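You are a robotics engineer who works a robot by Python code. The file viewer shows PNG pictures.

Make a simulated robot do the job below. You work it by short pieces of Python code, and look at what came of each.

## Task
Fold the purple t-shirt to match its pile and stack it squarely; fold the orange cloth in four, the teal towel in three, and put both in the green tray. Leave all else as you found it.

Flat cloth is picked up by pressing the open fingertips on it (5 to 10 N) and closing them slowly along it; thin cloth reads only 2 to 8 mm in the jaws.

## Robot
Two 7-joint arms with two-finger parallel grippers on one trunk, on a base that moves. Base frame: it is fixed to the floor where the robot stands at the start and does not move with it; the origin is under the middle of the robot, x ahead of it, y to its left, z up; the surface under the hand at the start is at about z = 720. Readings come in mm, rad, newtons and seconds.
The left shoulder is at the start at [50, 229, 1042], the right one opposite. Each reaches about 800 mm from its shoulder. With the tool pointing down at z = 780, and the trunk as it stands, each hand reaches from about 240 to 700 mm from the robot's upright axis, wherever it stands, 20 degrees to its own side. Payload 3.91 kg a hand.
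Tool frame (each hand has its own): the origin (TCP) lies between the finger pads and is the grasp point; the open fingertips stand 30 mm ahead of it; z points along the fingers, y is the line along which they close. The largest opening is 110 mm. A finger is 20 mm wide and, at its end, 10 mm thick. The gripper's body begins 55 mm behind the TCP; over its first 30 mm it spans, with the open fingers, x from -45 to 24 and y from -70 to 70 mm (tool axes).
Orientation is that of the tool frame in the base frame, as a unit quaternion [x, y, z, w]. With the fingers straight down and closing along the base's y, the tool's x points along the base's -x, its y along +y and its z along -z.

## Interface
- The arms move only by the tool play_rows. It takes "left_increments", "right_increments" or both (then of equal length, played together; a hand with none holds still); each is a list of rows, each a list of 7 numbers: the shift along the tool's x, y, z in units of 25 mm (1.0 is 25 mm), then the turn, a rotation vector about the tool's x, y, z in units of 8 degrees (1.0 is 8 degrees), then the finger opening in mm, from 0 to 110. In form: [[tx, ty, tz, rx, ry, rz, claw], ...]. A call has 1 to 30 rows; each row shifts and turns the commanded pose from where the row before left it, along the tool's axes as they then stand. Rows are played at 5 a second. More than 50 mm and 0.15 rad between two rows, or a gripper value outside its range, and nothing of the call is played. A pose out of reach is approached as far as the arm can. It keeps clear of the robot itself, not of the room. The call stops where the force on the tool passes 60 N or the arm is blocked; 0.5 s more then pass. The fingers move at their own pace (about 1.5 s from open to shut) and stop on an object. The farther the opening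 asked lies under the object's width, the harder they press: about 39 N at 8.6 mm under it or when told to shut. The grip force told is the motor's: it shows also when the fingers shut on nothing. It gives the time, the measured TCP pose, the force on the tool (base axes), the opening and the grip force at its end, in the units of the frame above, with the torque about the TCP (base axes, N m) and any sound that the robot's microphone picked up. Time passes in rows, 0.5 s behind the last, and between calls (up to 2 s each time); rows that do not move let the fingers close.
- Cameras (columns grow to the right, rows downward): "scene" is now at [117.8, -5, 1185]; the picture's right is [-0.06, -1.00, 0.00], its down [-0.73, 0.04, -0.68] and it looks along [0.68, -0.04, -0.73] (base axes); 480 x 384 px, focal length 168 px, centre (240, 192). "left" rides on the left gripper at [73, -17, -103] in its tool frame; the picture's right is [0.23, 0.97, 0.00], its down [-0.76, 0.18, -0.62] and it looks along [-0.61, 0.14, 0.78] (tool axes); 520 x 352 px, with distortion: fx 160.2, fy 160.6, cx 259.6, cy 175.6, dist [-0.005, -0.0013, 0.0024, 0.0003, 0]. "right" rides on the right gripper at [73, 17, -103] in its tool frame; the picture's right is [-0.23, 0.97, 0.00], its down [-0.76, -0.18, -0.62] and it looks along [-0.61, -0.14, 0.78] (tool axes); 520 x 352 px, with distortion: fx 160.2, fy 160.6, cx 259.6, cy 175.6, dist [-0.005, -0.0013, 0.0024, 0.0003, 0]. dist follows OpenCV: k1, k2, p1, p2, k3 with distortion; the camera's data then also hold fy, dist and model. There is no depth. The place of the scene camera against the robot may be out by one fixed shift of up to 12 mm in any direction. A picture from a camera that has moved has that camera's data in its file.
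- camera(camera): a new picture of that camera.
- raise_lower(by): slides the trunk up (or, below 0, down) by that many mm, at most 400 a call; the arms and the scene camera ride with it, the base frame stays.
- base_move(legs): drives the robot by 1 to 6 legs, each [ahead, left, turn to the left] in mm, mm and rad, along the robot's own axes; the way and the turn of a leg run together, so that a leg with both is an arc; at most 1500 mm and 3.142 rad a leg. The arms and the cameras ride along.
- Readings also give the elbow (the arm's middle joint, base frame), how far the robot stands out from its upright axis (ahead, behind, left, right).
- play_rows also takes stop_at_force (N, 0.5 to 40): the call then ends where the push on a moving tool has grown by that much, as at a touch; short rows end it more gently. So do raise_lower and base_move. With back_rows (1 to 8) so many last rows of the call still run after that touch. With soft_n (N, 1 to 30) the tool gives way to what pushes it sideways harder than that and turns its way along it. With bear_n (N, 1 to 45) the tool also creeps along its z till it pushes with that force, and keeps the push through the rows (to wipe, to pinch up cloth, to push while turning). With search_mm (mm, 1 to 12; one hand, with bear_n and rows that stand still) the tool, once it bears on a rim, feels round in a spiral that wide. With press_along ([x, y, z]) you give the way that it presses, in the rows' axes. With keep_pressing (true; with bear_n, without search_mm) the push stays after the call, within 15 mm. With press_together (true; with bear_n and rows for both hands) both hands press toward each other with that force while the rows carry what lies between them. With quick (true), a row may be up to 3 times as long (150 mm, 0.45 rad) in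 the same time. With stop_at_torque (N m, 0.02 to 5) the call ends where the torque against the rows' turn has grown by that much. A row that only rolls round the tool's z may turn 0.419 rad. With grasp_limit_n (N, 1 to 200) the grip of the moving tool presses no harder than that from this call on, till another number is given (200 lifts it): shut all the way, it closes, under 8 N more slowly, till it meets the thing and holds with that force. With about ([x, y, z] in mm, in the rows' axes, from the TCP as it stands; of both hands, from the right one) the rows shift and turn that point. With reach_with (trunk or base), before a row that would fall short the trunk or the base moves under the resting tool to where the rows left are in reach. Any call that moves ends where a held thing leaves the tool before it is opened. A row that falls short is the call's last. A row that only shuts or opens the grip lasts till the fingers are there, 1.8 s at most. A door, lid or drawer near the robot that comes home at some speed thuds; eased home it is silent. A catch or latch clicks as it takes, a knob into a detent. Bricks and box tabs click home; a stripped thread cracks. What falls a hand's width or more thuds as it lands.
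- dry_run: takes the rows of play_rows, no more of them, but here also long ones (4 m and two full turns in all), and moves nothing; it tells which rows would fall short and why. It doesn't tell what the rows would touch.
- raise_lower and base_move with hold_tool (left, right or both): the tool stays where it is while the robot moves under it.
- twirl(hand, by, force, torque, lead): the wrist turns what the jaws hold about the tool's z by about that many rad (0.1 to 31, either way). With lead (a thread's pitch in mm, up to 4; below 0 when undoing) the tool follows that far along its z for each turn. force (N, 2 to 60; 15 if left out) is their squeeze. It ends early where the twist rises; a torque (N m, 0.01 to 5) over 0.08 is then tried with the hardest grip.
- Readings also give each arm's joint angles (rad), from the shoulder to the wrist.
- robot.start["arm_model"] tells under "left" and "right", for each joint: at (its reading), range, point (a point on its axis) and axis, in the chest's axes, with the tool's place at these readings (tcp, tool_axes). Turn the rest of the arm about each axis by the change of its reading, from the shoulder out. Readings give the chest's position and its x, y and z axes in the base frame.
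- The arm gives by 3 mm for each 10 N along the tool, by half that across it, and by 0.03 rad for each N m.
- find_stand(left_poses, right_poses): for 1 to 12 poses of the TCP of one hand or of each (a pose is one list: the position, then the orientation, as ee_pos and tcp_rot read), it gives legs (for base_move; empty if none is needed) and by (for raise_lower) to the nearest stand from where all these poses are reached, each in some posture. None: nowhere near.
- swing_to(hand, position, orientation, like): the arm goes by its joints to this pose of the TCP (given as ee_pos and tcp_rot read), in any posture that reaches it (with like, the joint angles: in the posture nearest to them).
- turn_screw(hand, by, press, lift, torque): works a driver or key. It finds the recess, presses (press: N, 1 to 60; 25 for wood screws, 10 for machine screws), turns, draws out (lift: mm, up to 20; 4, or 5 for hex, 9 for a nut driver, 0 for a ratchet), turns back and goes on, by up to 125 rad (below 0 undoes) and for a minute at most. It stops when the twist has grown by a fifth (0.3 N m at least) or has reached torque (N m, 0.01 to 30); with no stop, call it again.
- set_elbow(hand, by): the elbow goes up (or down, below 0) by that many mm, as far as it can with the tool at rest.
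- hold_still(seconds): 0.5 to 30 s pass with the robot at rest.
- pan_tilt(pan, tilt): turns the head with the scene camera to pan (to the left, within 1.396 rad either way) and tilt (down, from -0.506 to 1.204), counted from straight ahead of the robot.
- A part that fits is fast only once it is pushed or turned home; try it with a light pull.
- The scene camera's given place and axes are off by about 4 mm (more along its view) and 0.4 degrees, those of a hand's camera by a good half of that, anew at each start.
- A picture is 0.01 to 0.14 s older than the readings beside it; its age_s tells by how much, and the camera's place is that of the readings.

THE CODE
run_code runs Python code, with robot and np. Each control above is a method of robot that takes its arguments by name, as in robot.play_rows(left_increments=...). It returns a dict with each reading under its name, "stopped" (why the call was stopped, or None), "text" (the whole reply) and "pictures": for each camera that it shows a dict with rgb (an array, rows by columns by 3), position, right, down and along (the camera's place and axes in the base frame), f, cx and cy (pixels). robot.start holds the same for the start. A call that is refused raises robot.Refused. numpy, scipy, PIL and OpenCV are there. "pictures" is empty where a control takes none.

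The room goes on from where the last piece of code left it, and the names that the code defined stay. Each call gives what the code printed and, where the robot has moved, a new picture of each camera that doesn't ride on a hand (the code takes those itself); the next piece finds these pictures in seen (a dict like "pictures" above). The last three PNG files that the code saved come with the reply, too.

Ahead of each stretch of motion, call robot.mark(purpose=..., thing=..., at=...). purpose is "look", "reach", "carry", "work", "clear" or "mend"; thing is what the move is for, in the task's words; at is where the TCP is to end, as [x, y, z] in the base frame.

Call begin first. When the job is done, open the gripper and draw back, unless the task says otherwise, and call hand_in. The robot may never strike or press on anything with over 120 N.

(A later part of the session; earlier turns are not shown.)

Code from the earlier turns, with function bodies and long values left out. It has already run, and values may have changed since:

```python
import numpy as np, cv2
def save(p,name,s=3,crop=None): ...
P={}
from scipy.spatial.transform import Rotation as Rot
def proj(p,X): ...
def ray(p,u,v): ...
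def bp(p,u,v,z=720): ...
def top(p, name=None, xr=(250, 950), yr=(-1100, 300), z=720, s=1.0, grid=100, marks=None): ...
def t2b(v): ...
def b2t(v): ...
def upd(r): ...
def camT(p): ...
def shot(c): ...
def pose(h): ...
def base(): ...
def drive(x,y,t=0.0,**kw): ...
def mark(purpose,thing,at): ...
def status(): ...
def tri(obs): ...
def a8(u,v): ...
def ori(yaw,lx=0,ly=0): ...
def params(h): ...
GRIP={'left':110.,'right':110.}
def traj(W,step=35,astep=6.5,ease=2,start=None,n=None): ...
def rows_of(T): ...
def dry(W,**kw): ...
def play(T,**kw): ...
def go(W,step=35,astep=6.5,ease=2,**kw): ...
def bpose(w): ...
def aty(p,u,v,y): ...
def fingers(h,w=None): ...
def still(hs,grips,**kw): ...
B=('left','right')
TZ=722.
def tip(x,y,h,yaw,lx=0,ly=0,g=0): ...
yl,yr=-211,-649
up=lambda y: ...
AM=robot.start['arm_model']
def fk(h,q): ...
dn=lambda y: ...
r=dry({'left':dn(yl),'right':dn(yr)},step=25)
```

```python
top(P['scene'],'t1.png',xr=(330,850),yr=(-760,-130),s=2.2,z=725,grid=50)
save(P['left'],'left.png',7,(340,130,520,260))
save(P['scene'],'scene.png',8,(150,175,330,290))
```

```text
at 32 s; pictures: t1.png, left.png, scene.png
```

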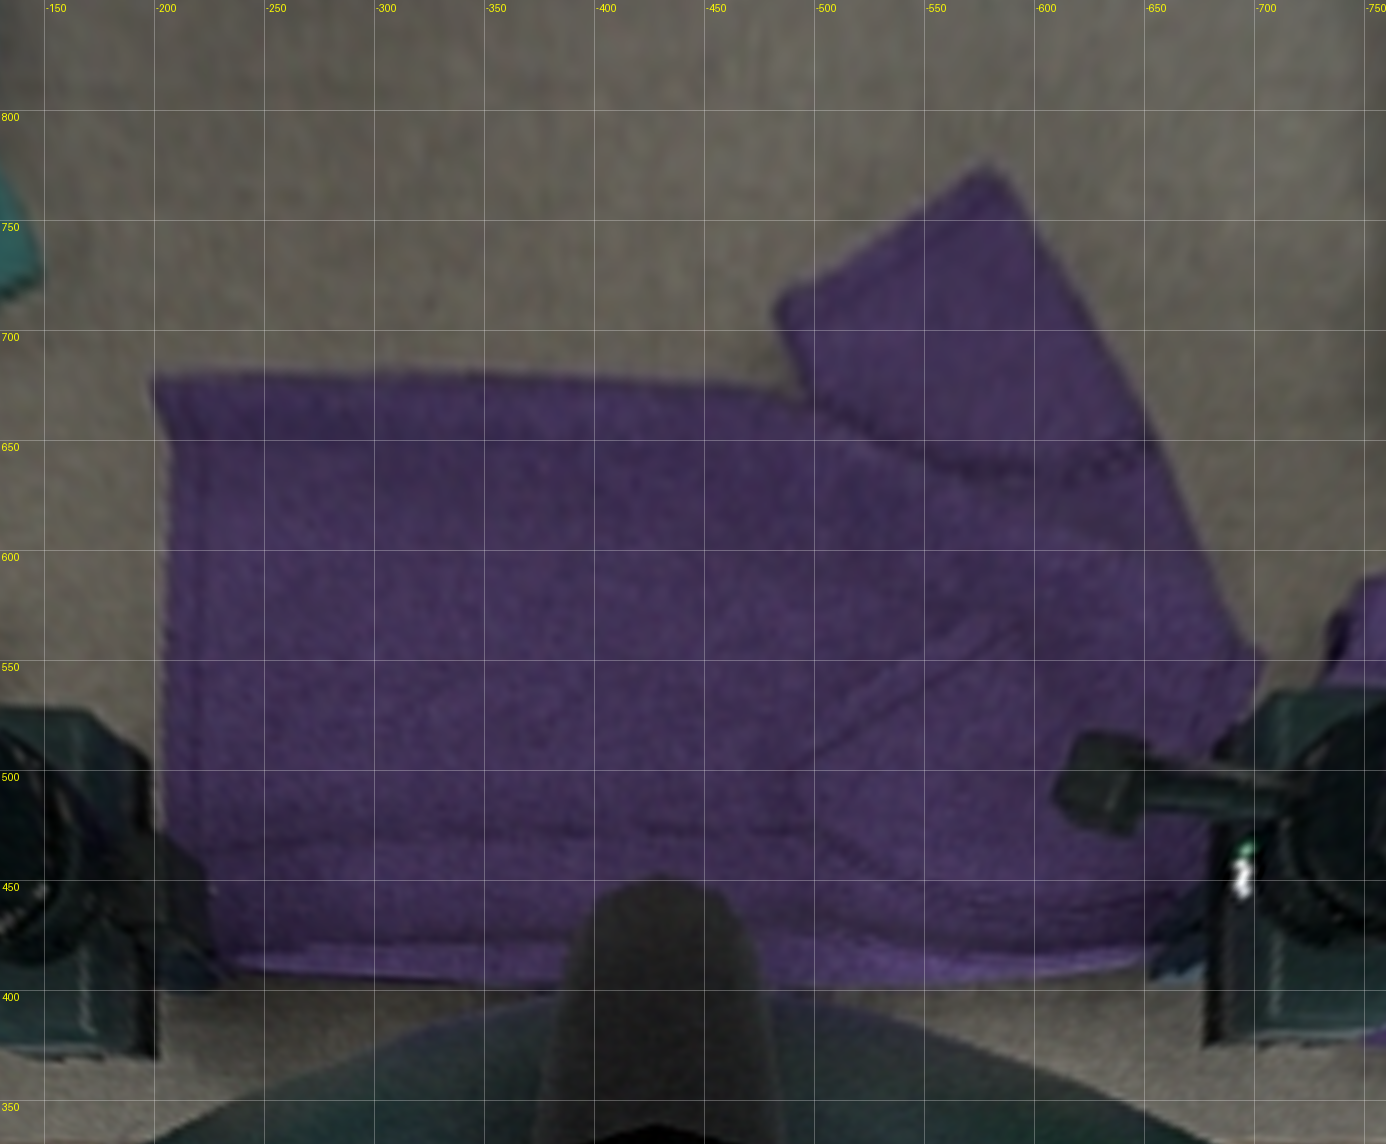

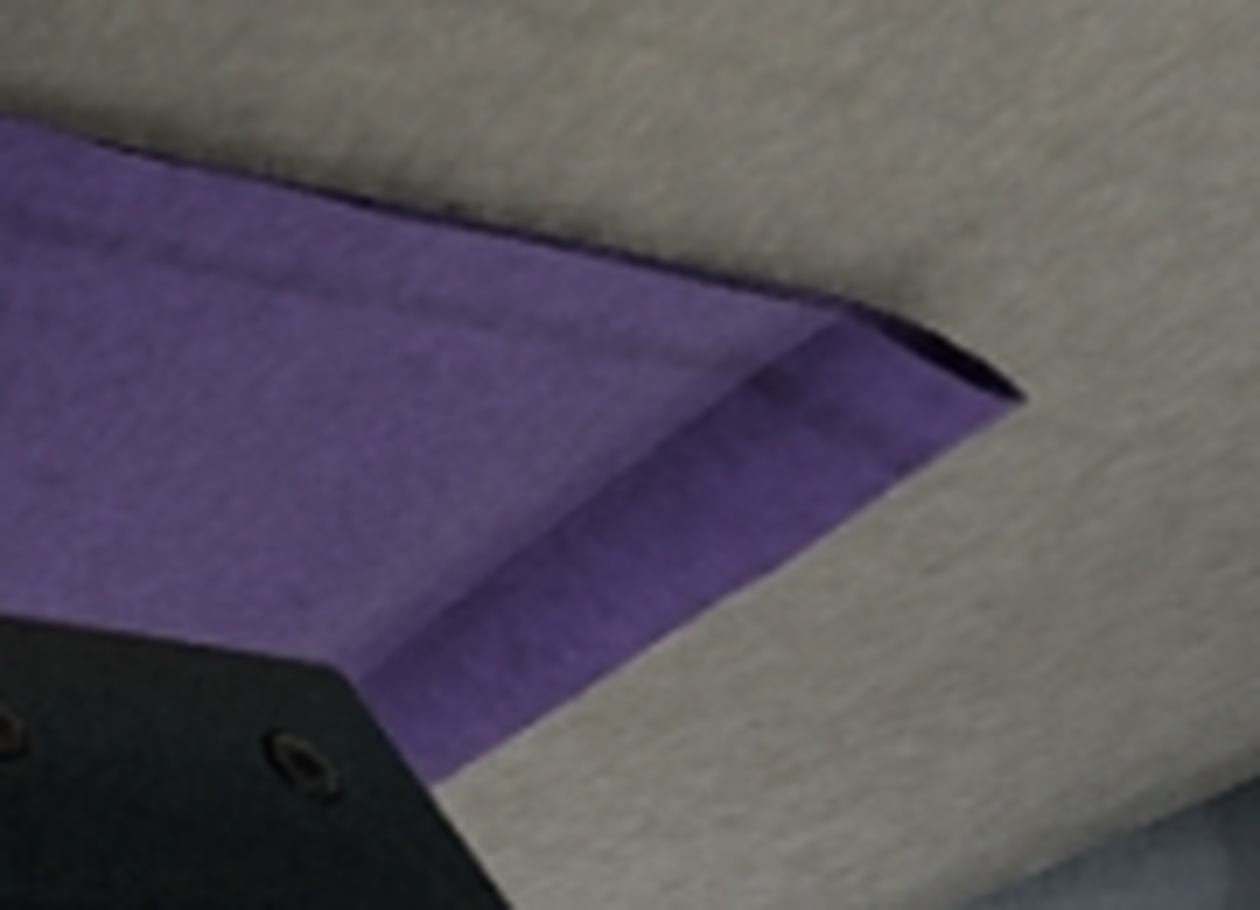

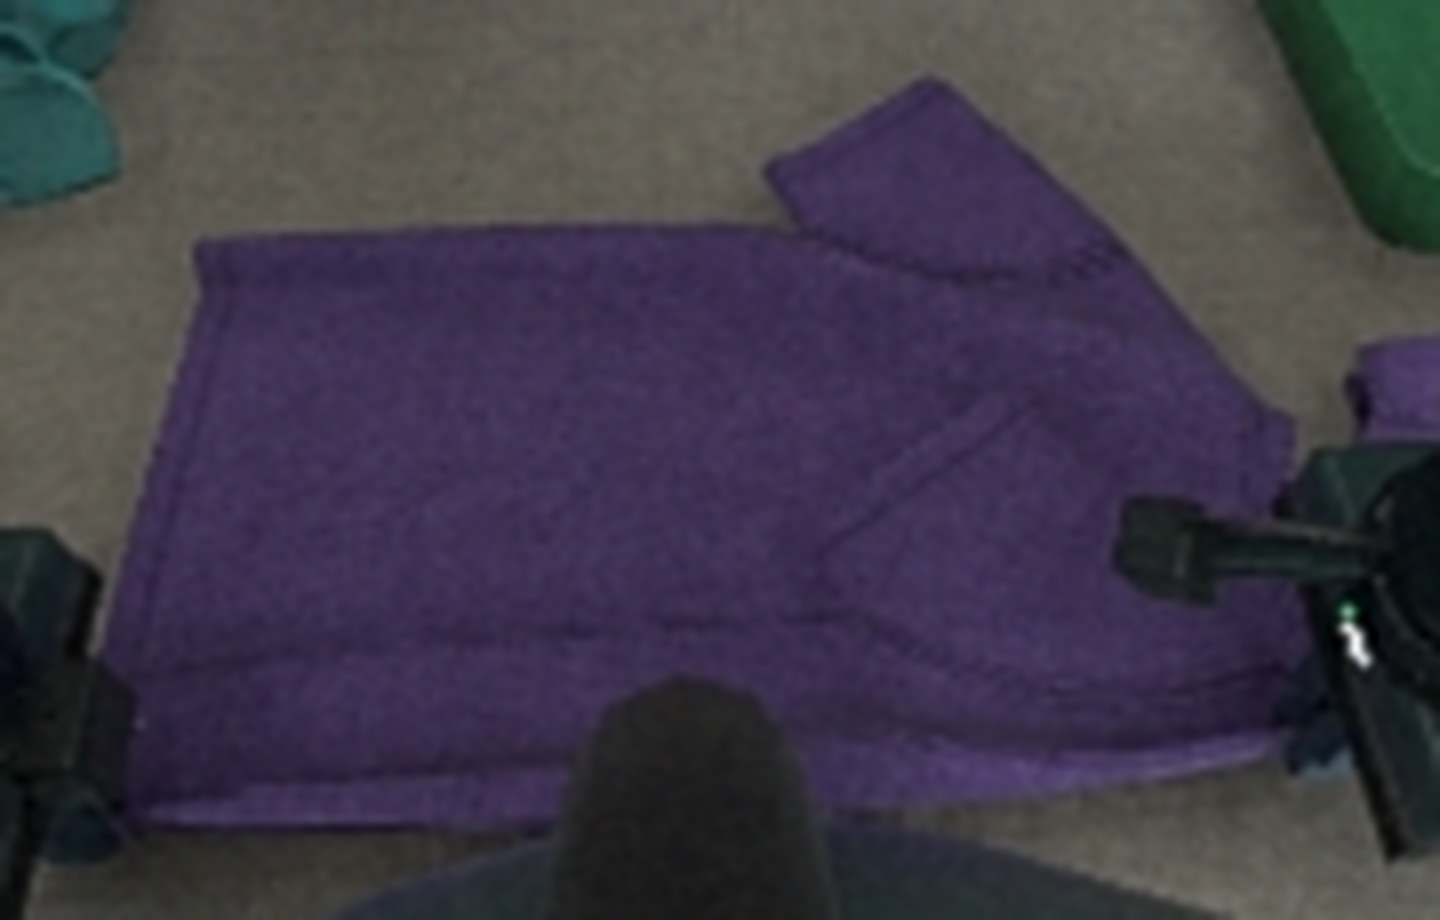

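```python
mark('clear','purple t-shirt',[408,-649,800])
go({'left':[tip(406,yl,10,-90,3,0,26),tip(404,yl,30,-90,2,0,40),tip(415,yl,70,-90,0,0,40)],
    'right':[tip(406,yr,10,-90,3,0,26),tip(404,yr,30,-90,2,0,40),tip(415,yr,70,-90,0,0,40)]},step=12,ease=2)
mark('reach','purple t-shirt',[750,-572,810])
W={'left':[tip(560,-210,100,-90,0,0,40),tip(655,-212,60,-90,0,0,40)],'right':[tip(600,-610,100,-90,0,0,40),tip(745,-572,60,-90,0,0,40)]}
r=dry(W)
if 'every row' in r['text']: go(W)
status()
for c in('left','right','scene'): shot(c)
top(P['scene'],'t1.png',xr=(330,850),yr=(-760,-130),s=2.2,z=725,grid=50)
top(P['left'],'t2.png',xr=(340,740),yr=(-330,-130),s=3,grid=20,z=725,marks=fingers('left'))
top(P['right'],'t3.png',xr=(340,820),yr=(-720,-450),s=2.5,grid=20,z=725,marks=fingers('right'))
```

```text
rows 12 | every row is in reach
left [ 655.1 -211.3  812.3] z [ 0.  0. -1.] y [ 1. -0.  0.] F [-0.2  0.   0.1] w 39.6 gf 0.0 q [ 1.46  0.68 -1.73  1.45  1.51 -1.34 -0.79]
right [ 745.1 -572.3  811.5] z [ 0.   -0.01 -1.  ] y [ 1.   -0.01  0.  ] F [0.  0.  0.2] w 40.0 gf 0.0 q [ 1.4   0.25 -1.6   0.82 -1.65  1.41 -0.99]
base [ 132.388 -431.489    0.   ] chest [209.6, -399.2, 1103.5] clock 36.8
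at 37 s; pictures: scene, t1.png, t2.png, t3.png
```

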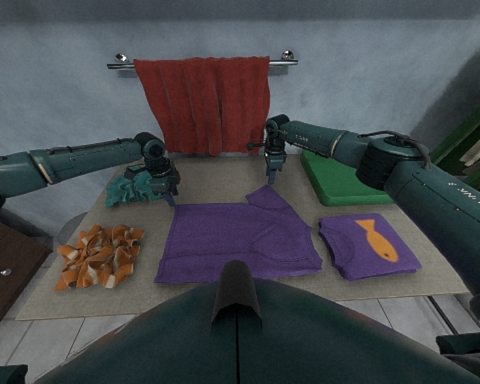

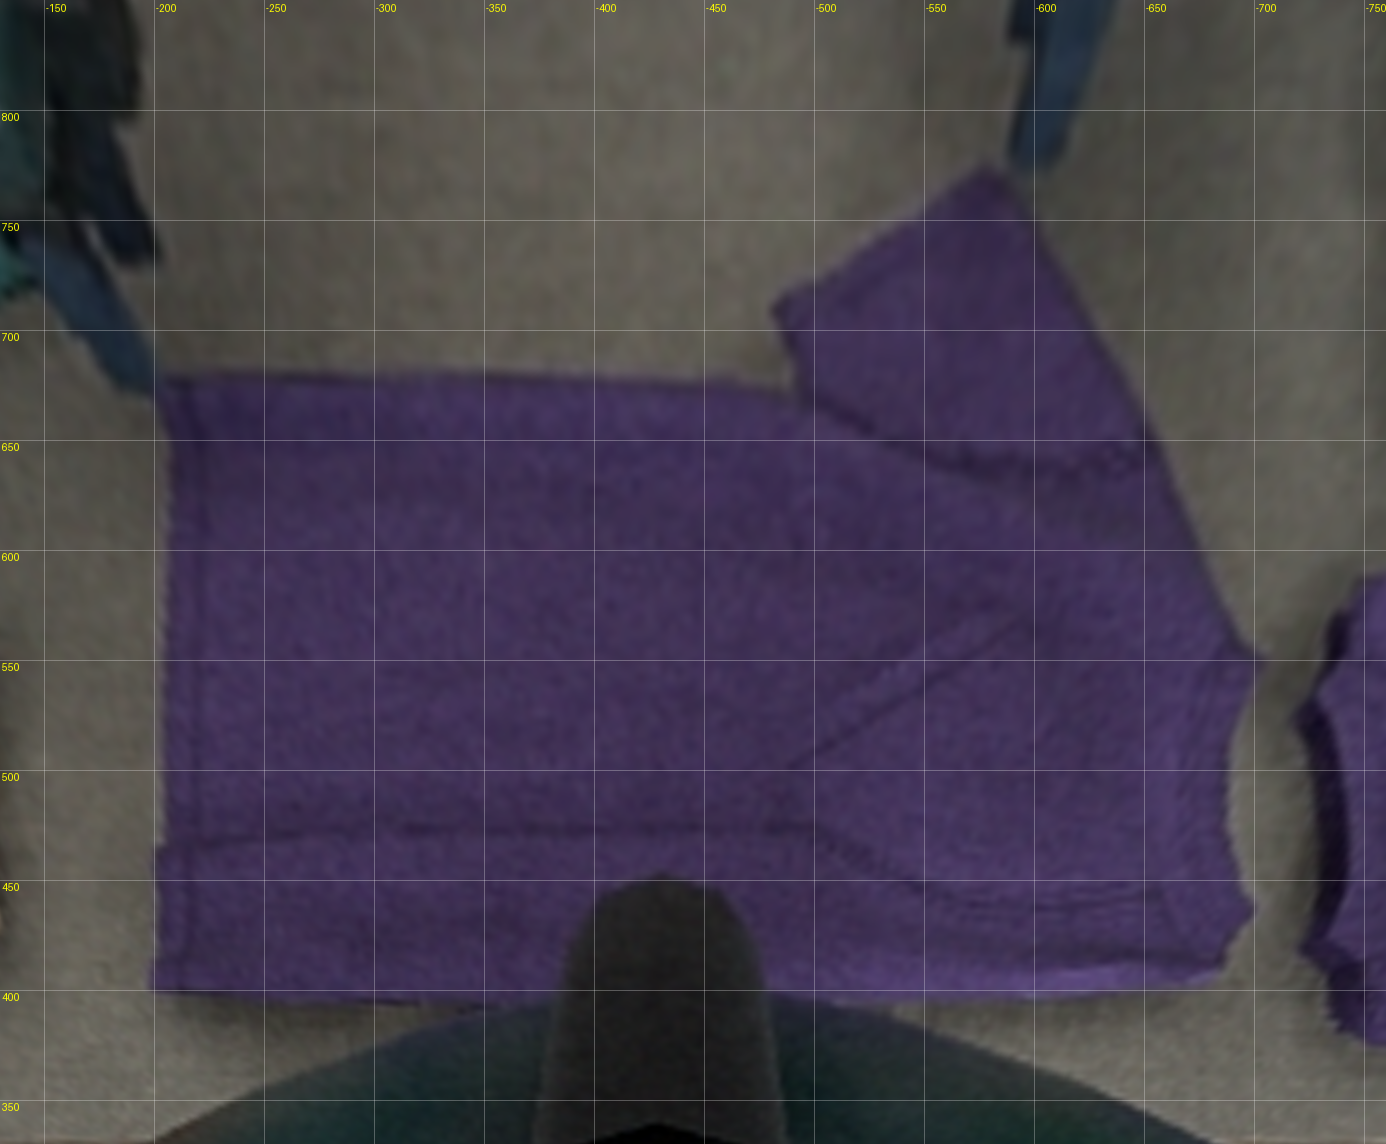

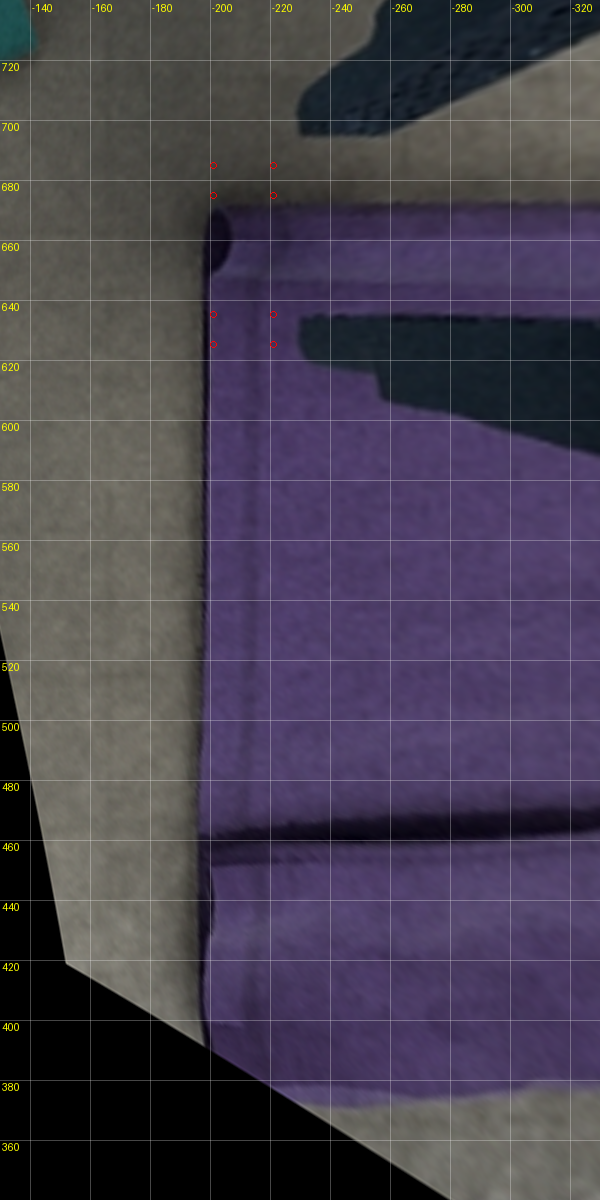

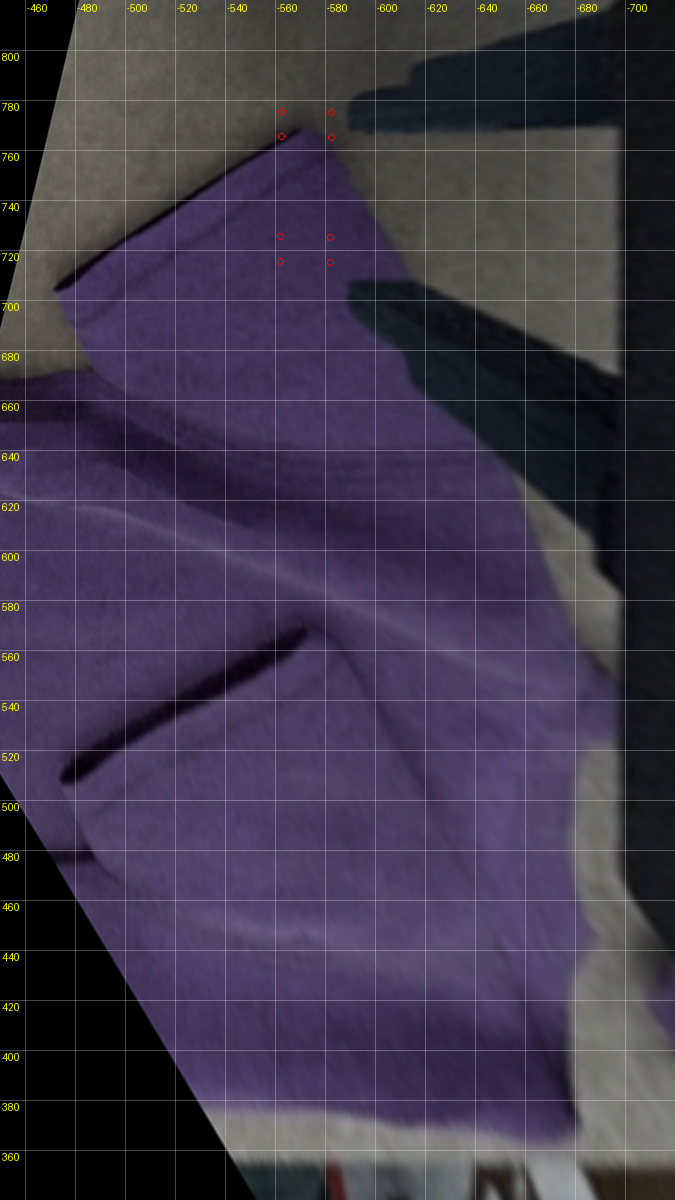

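```python
W={'left':[tip(660,-214,9,-90,0,0,40)],'right':[tip(753,-570,9,-90,0,0,40)]}
r=dry(W)
def pinch(hs,side,force=7,pre=5,dw=6):
    # side: -1 keeps the finger on the tool's -y side still, +1 the other, 0 neither
    w0=max(GRIP[h] for h in hs); n=int(np.ceil(w0/dw)); rows={}
    for h in hs:
        w=GRIP[h]; ws=[w*(1-(i+1)/n) for i in range(n)]; s=side[h] if isinstance(side,dict) else side
        rows[h+'_increments']=[[0,0,0,0,0,0,w]]*pre+[[0,s*(w-4)/n/2/25,0,0,0,0,(x if x>7 else 0.)] for x in ws]+[[0,0,0,0,0,0,0.]]
    r=upd(robot.play_rows(bear_n=force,**rows))
    for h in hs: GRIP[h]=0.
    return r
if 'every row' in r['text']:
    go(W,step=20,ease=1)
    pinch(B,-1); status()
    for c in('left','right'): shot(c); save(P[c],c+'.png',4,(130,40,390,240))
```

```text
rows 4 | every row is in reach
left [ 643.6 -214.4  753.3] z [ 0.01  0.   -1.  ] y [1.   0.   0.01] F [ 3.2 -0.6  7.4] w 2.9 gf 11.5 q [ 1.35  0.66 -1.74  1.43  1.42 -1.24 -0.76]
right [ 736.  -569.1  755. ] z [ 0.01  0.01 -1.  ] y [1.   0.01 0.01] F [3.3 0.1 6.2] w 2.9 gf 4.4 q [ 1.31  0.23 -1.62  0.78 -1.68  1.31 -1.01]
base [ 132.487 -431.507    0.   ] chest [209.0, -399.4, 1103.4] clock 40.9
at 41 s; pictures: scene, left.png, right.png
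```

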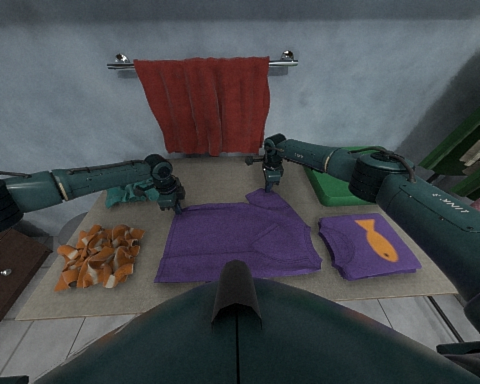

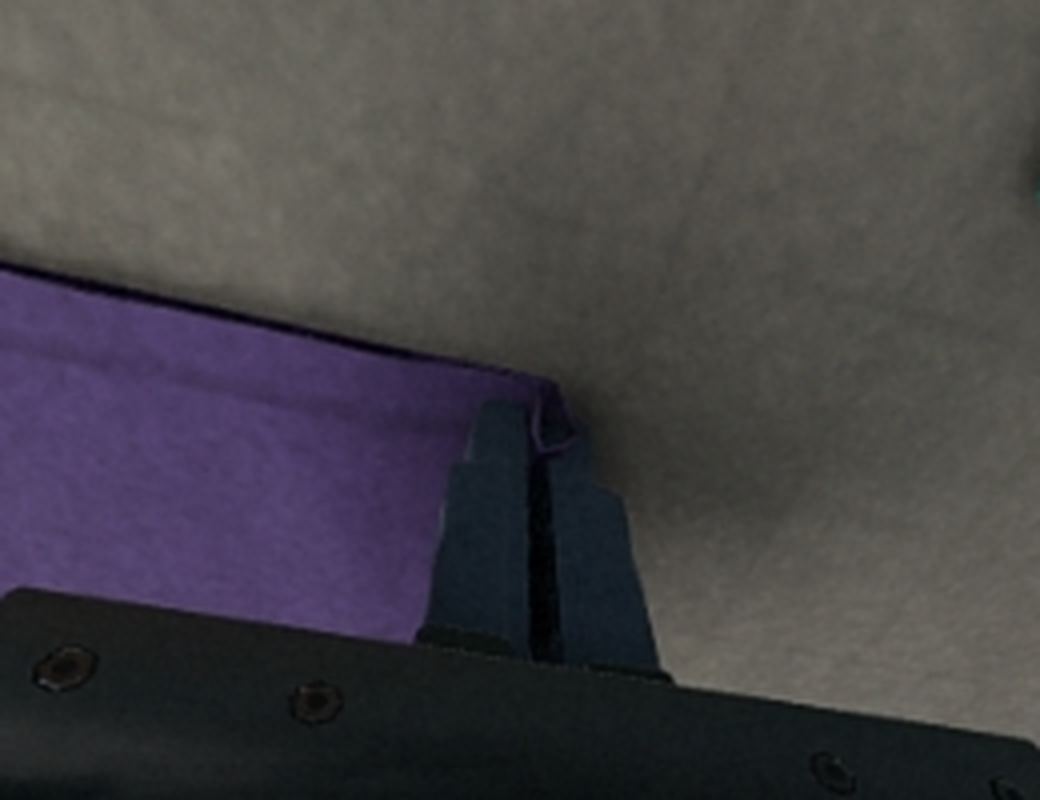

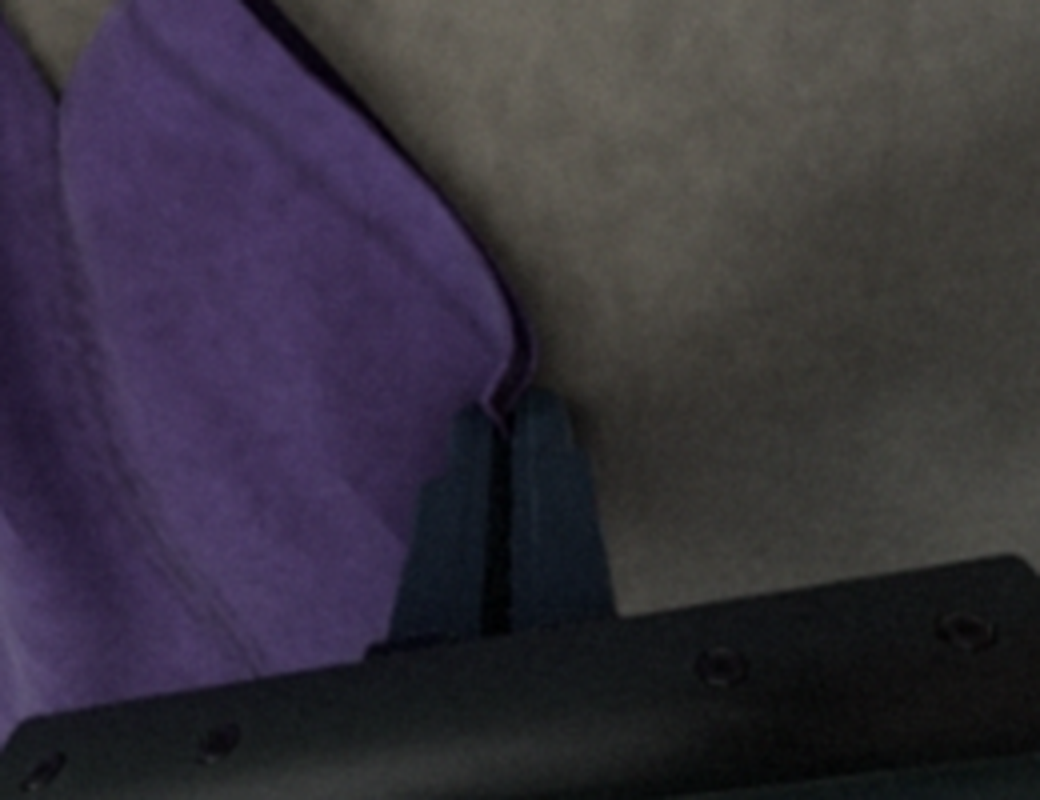

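```python
def gop(W,dz=4.5,step=25,astep=6.5,ease=2,**kw):
    st={h:params(h)-np.array([0,0,dz,0,0,0,0]) for h in W}
    return play(traj(W,step,astep,ease,start=st),**kw)
W={'left':[tip(634,-214,28,-90,4),tip(592,-214,50,-90,14),tip(558,-214,36,-90,24),tip(543,-214,13,-90,28)],
   'right':[tip(700,-569,82,-90,4),tip(592,-569,130,-90,12),tip(492,-569,90,-90,18),tip(450,-569,17,-90,20)]}
r=dry(W,step=25)
if 'every row' in r['text']:
    mark('work','purple t-shirt',[440,-569,767])
    gop(W); status()
    for c in('left','right','scene'): shot(c)
    for c in('left','right'): save(P[c],c+'.png',2)
    top(P['scene'],'t1.png',xr=(330,850),yr=(-760,-130),s=2.2,z=728,grid=50)
```

```text
rows 19 | every row is in reach
left [ 526.6 -213.   762.8] z [ 0.47 -0.   -0.89] y [ 0.89 -0.    0.47] F [-0.3  0.2 -0.2] w 2.9 gf 11.0 q [ 1.23  1.02 -1.86  2.22  0.54 -1.15 -0.07]
right [ 437.8 -568.9  769.7] z [ 0.33 -0.   -0.94] y [ 0.94 -0.    0.33] F [-0.2 -0.1  0. ] w 2.9 gf 4.7 q [ 1.2   0.77 -1.9   2.39 -2.52  1.46  0.21]
base [ 132.388 -431.489    0.   ] chest [209.9, -399.3, 1103.7] clock 45.3
at 45 s; pictures: scene, left.png, right.png, t1.png
```

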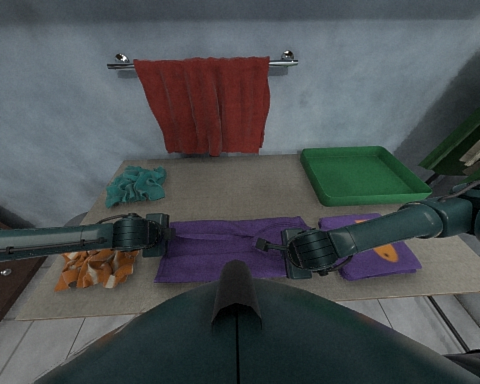

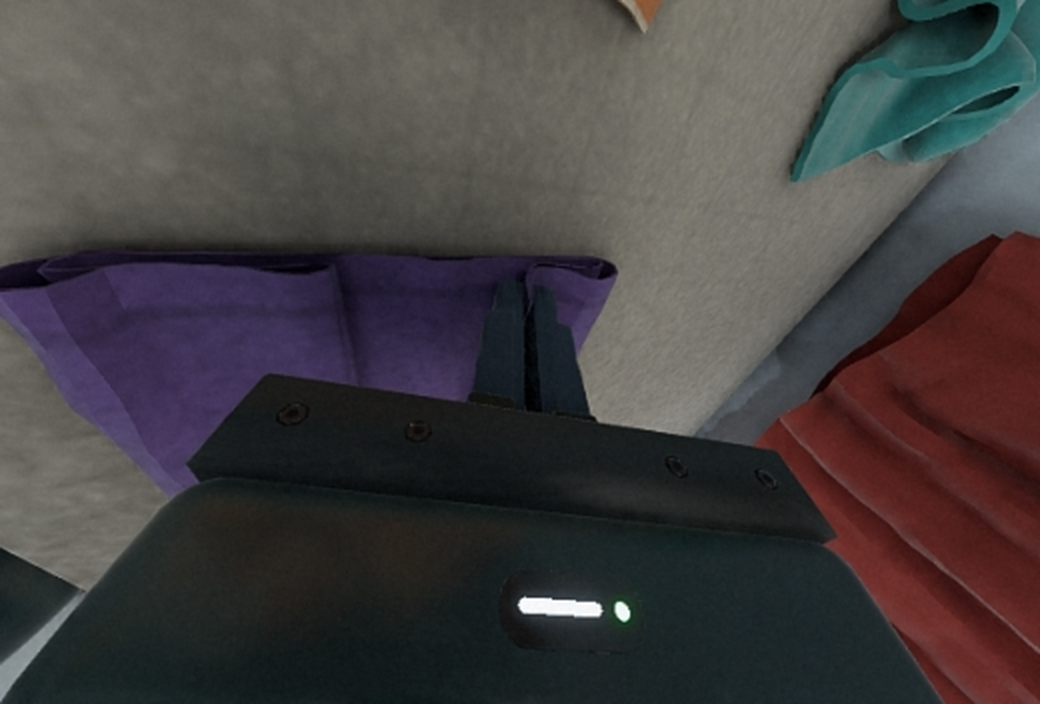

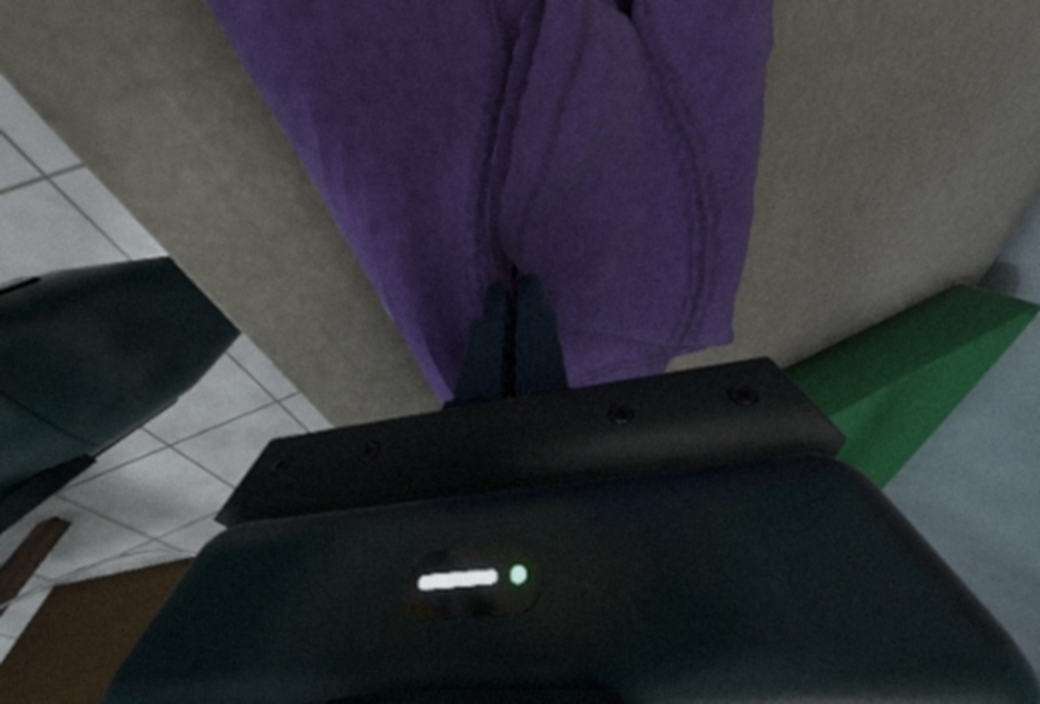

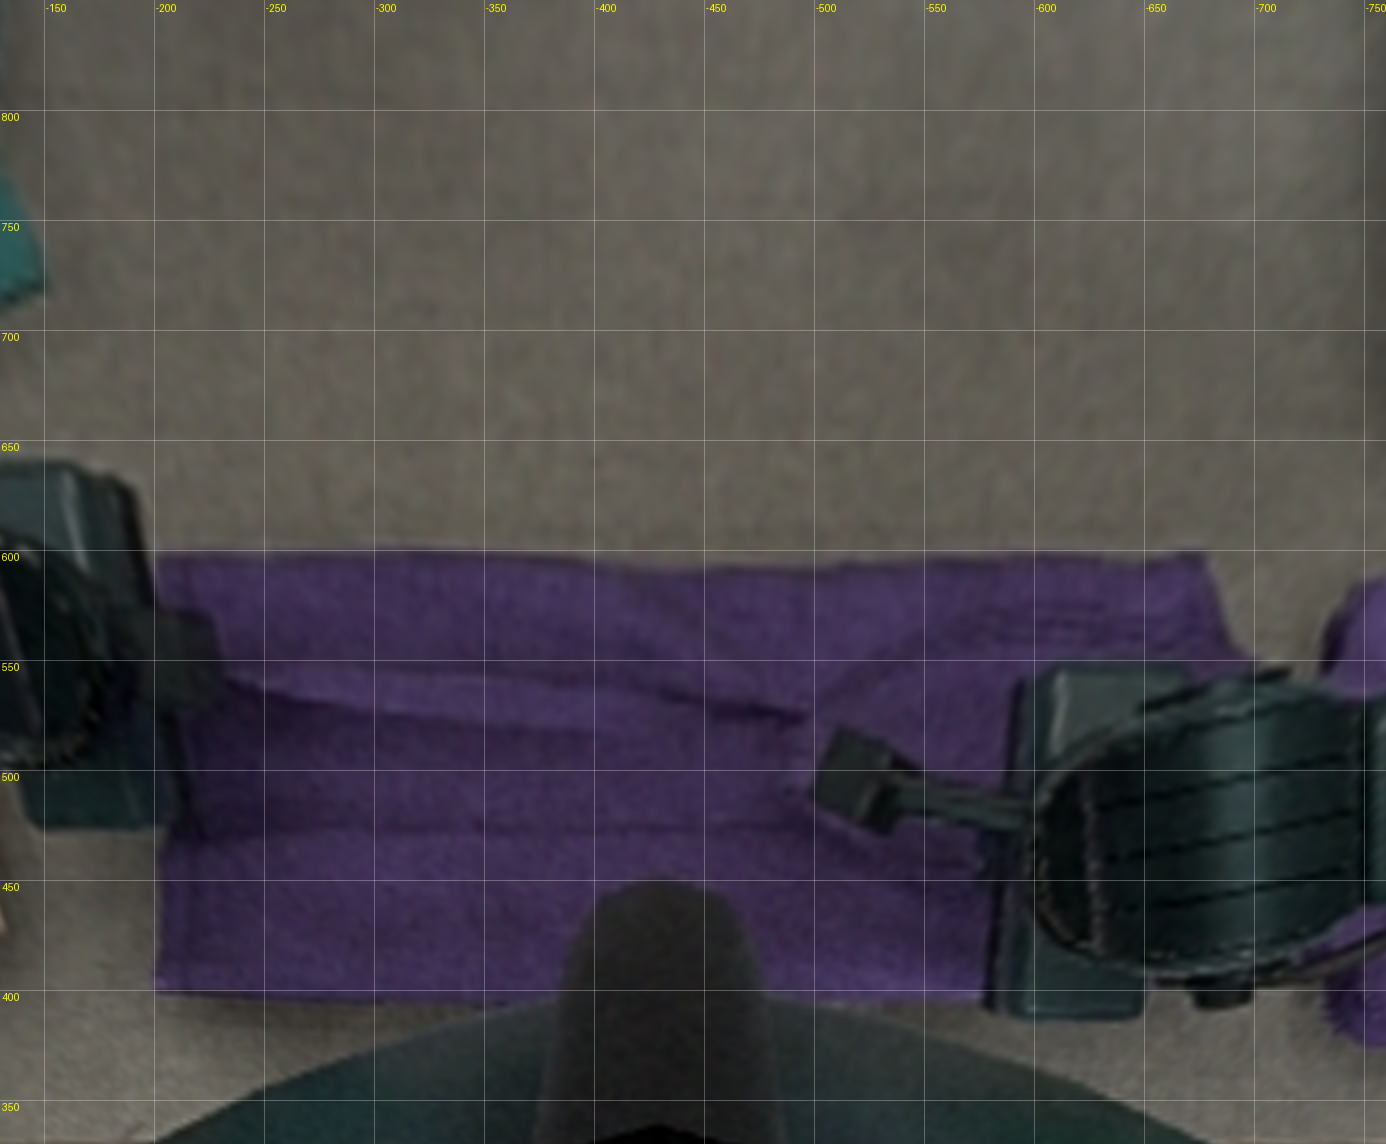

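```python
mark('clear','purple t-shirt',[430,-575,810])
W={'left':[tip(530,-214,14,-90,24,0,24),tip(518,-214,22,-90,18,0,32),tip(508,-225,65,-85,8,0,46)],
   'right':[tip(438,-569,19,-90,14,0,24),tip(428,-569,27,-90,9,0,32),tip(432,-575,70,-95,3,0,46)]}
r=dry(W,step=14)
if 'every row' in r['text']: go(W,step=14)
W2={'left':[tip(450,-430,100,-45,0,0,46),tip(412,-662,60,0,0,0,46)],'right':[tip(560,-660,100,-140,0,0,46),tip(574,-662,60,-180,0,0,46)]}
r=dry(W2); status()
for c in('left','right','scene'): shot(c)
top(P['scene'],'t1.png',xr=(330,700),yr=(-760,-130),s=2.2,z=728,grid=50)
for c in('left','right'): save(P[c],c+'.png',2)
```

```text
rows 8 | every row is in reach
rows 16 | left hand would fall short: row 15, 16 (row 15: joint 2 at its end (1 is at the shoulder); short by 10.0 mm and 0.017 rad; no clear posture reaches the last pose from here; it does with the base 71.0 mm ahead and -71.0 to the left; with reach_with the robot looks for a place from which the rows are in reach)
left [ 503.8 -226.4  817.2] z [ 0.14  0.01 -0.99] y [0.99 0.09 0.14] F [-0.1  0.2  0. ] w 44.6 gf 0.0 q [ 1.43  0.98 -1.77  2.21  1.18 -1.33 -0.19]
right [ 430.8 -575.3  821.8] z [ 0.05 -0.01 -1.  ] y [ 0.99 -0.09  0.05] F [-0.3 -0.3  0. ] w 44.3 gf 0.1 q [ 1.36  0.82 -1.73  2.37 -1.95  1.47  0.11]
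base [ 132.388 -431.489    0.   ] chest [209.7, -399.4, 1102.1] clock 47.4
at 47 s; pictures: scene, t1.png, left.png, right.png
```

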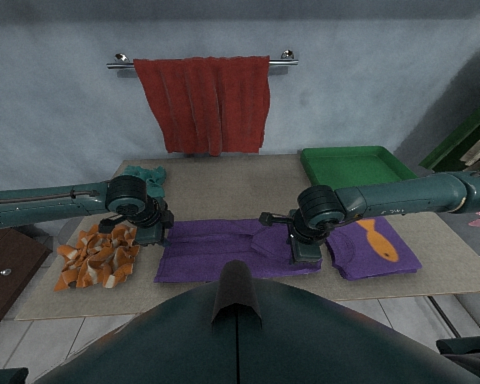

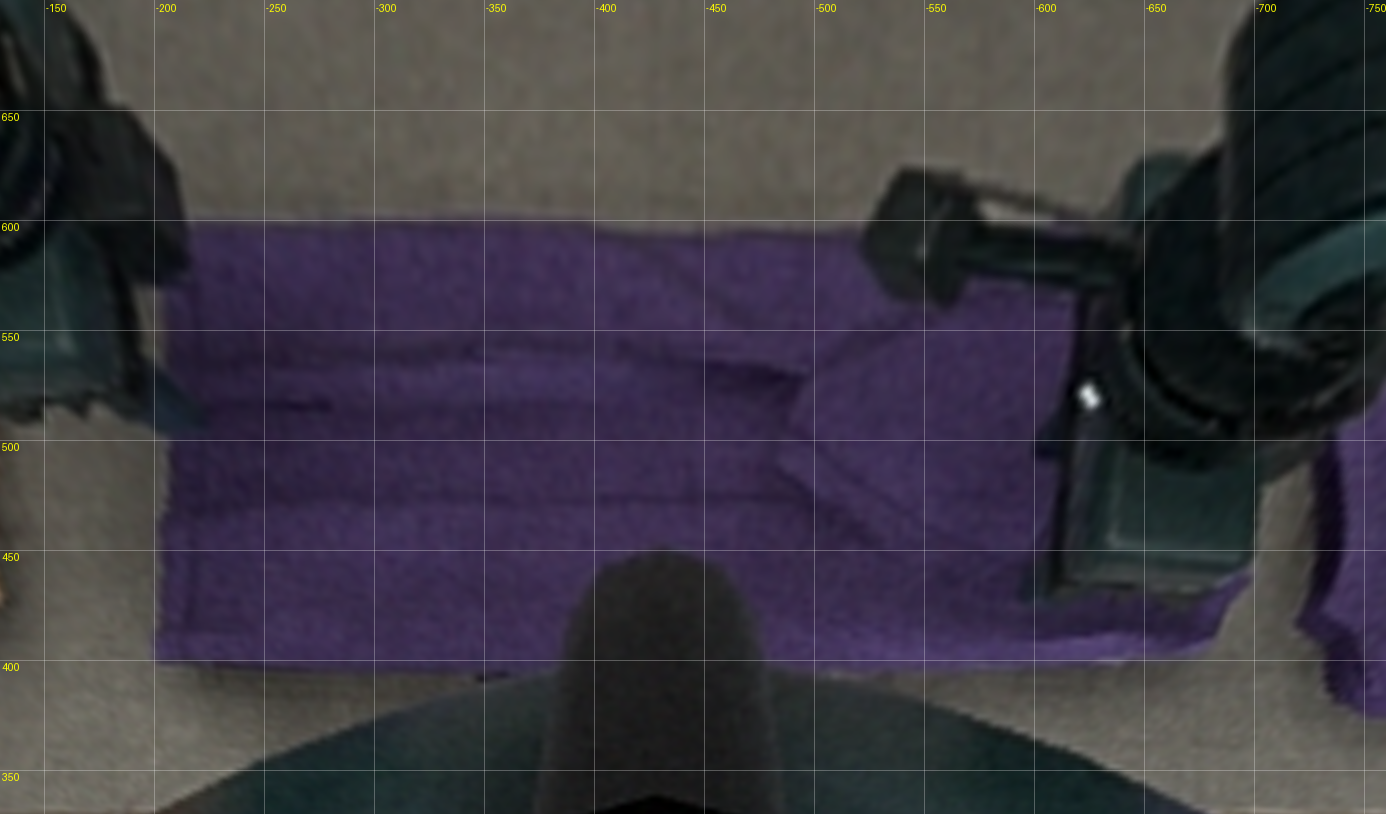

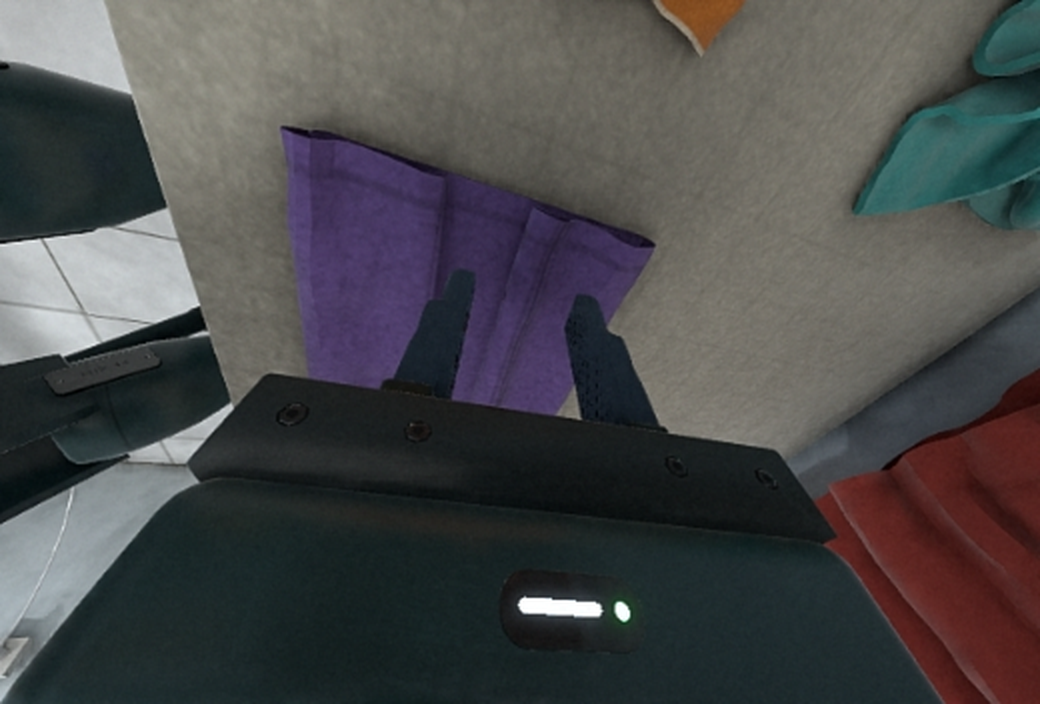

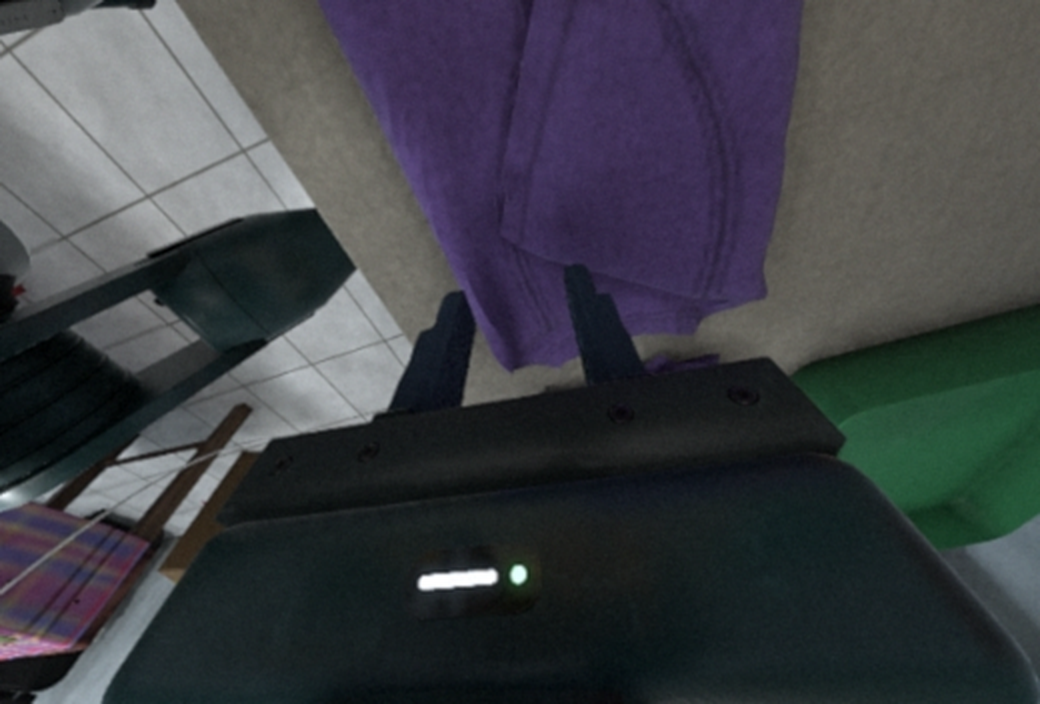

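```python
mark('reach','purple t-shirt',[574,-660,805])
drive(132,-510,0)
W2={'left':[tip(450,-480,90,-45,0,0,42),tip(412,-658,55,0,0,0,42)],'right':[tip(540,-660,85,-140,0,0,42),tip(572,-658,55,-180,0,0,42)]}
r=dry(W2)
if 'every row' in r['text']: go(W2)
status()
for c in('left','right','scene'): shot(c)
top(P['left'],'t2.png',xr=(340,620),yr=(-780,-540),s=4,grid=20,z=727,marks=fingers('left'))
top(P['right'],'t3.png',xr=(380,660),yr=(-780,-540),s=4,grid=20,z=727,marks=fingers('right'))
save(P['scene'],'scene.png',3)
```

```text
rows 16 | every row is in reach
left [ 412.8 -658.2  806.2] z [-0.  0. -1.] y [-0.  1.  0.] F [-0.2  0.1 -0.2] w 41.6 gf 0.0 q [ 1.22 -0.21 -1.64  1.59  1.23 -1.58  1.8 ]
right [ 572.2 -658.2  807.3] z [-0. -0. -1.] y [-0. -1.  0.] F [ 0.1 -0.2  0.1] w 41.3 gf 0.0 q [ 1.31  0.69 -1.58  1.8  -1.81  1.45  1.13]
base [ 1.30757e+02 -5.03889e+02  3.00000e-03] chest [222.7, -475.4, 1103.1] clock 52.5
at 52 s; pictures: scene, t2.png, t3.png, scene.png
```

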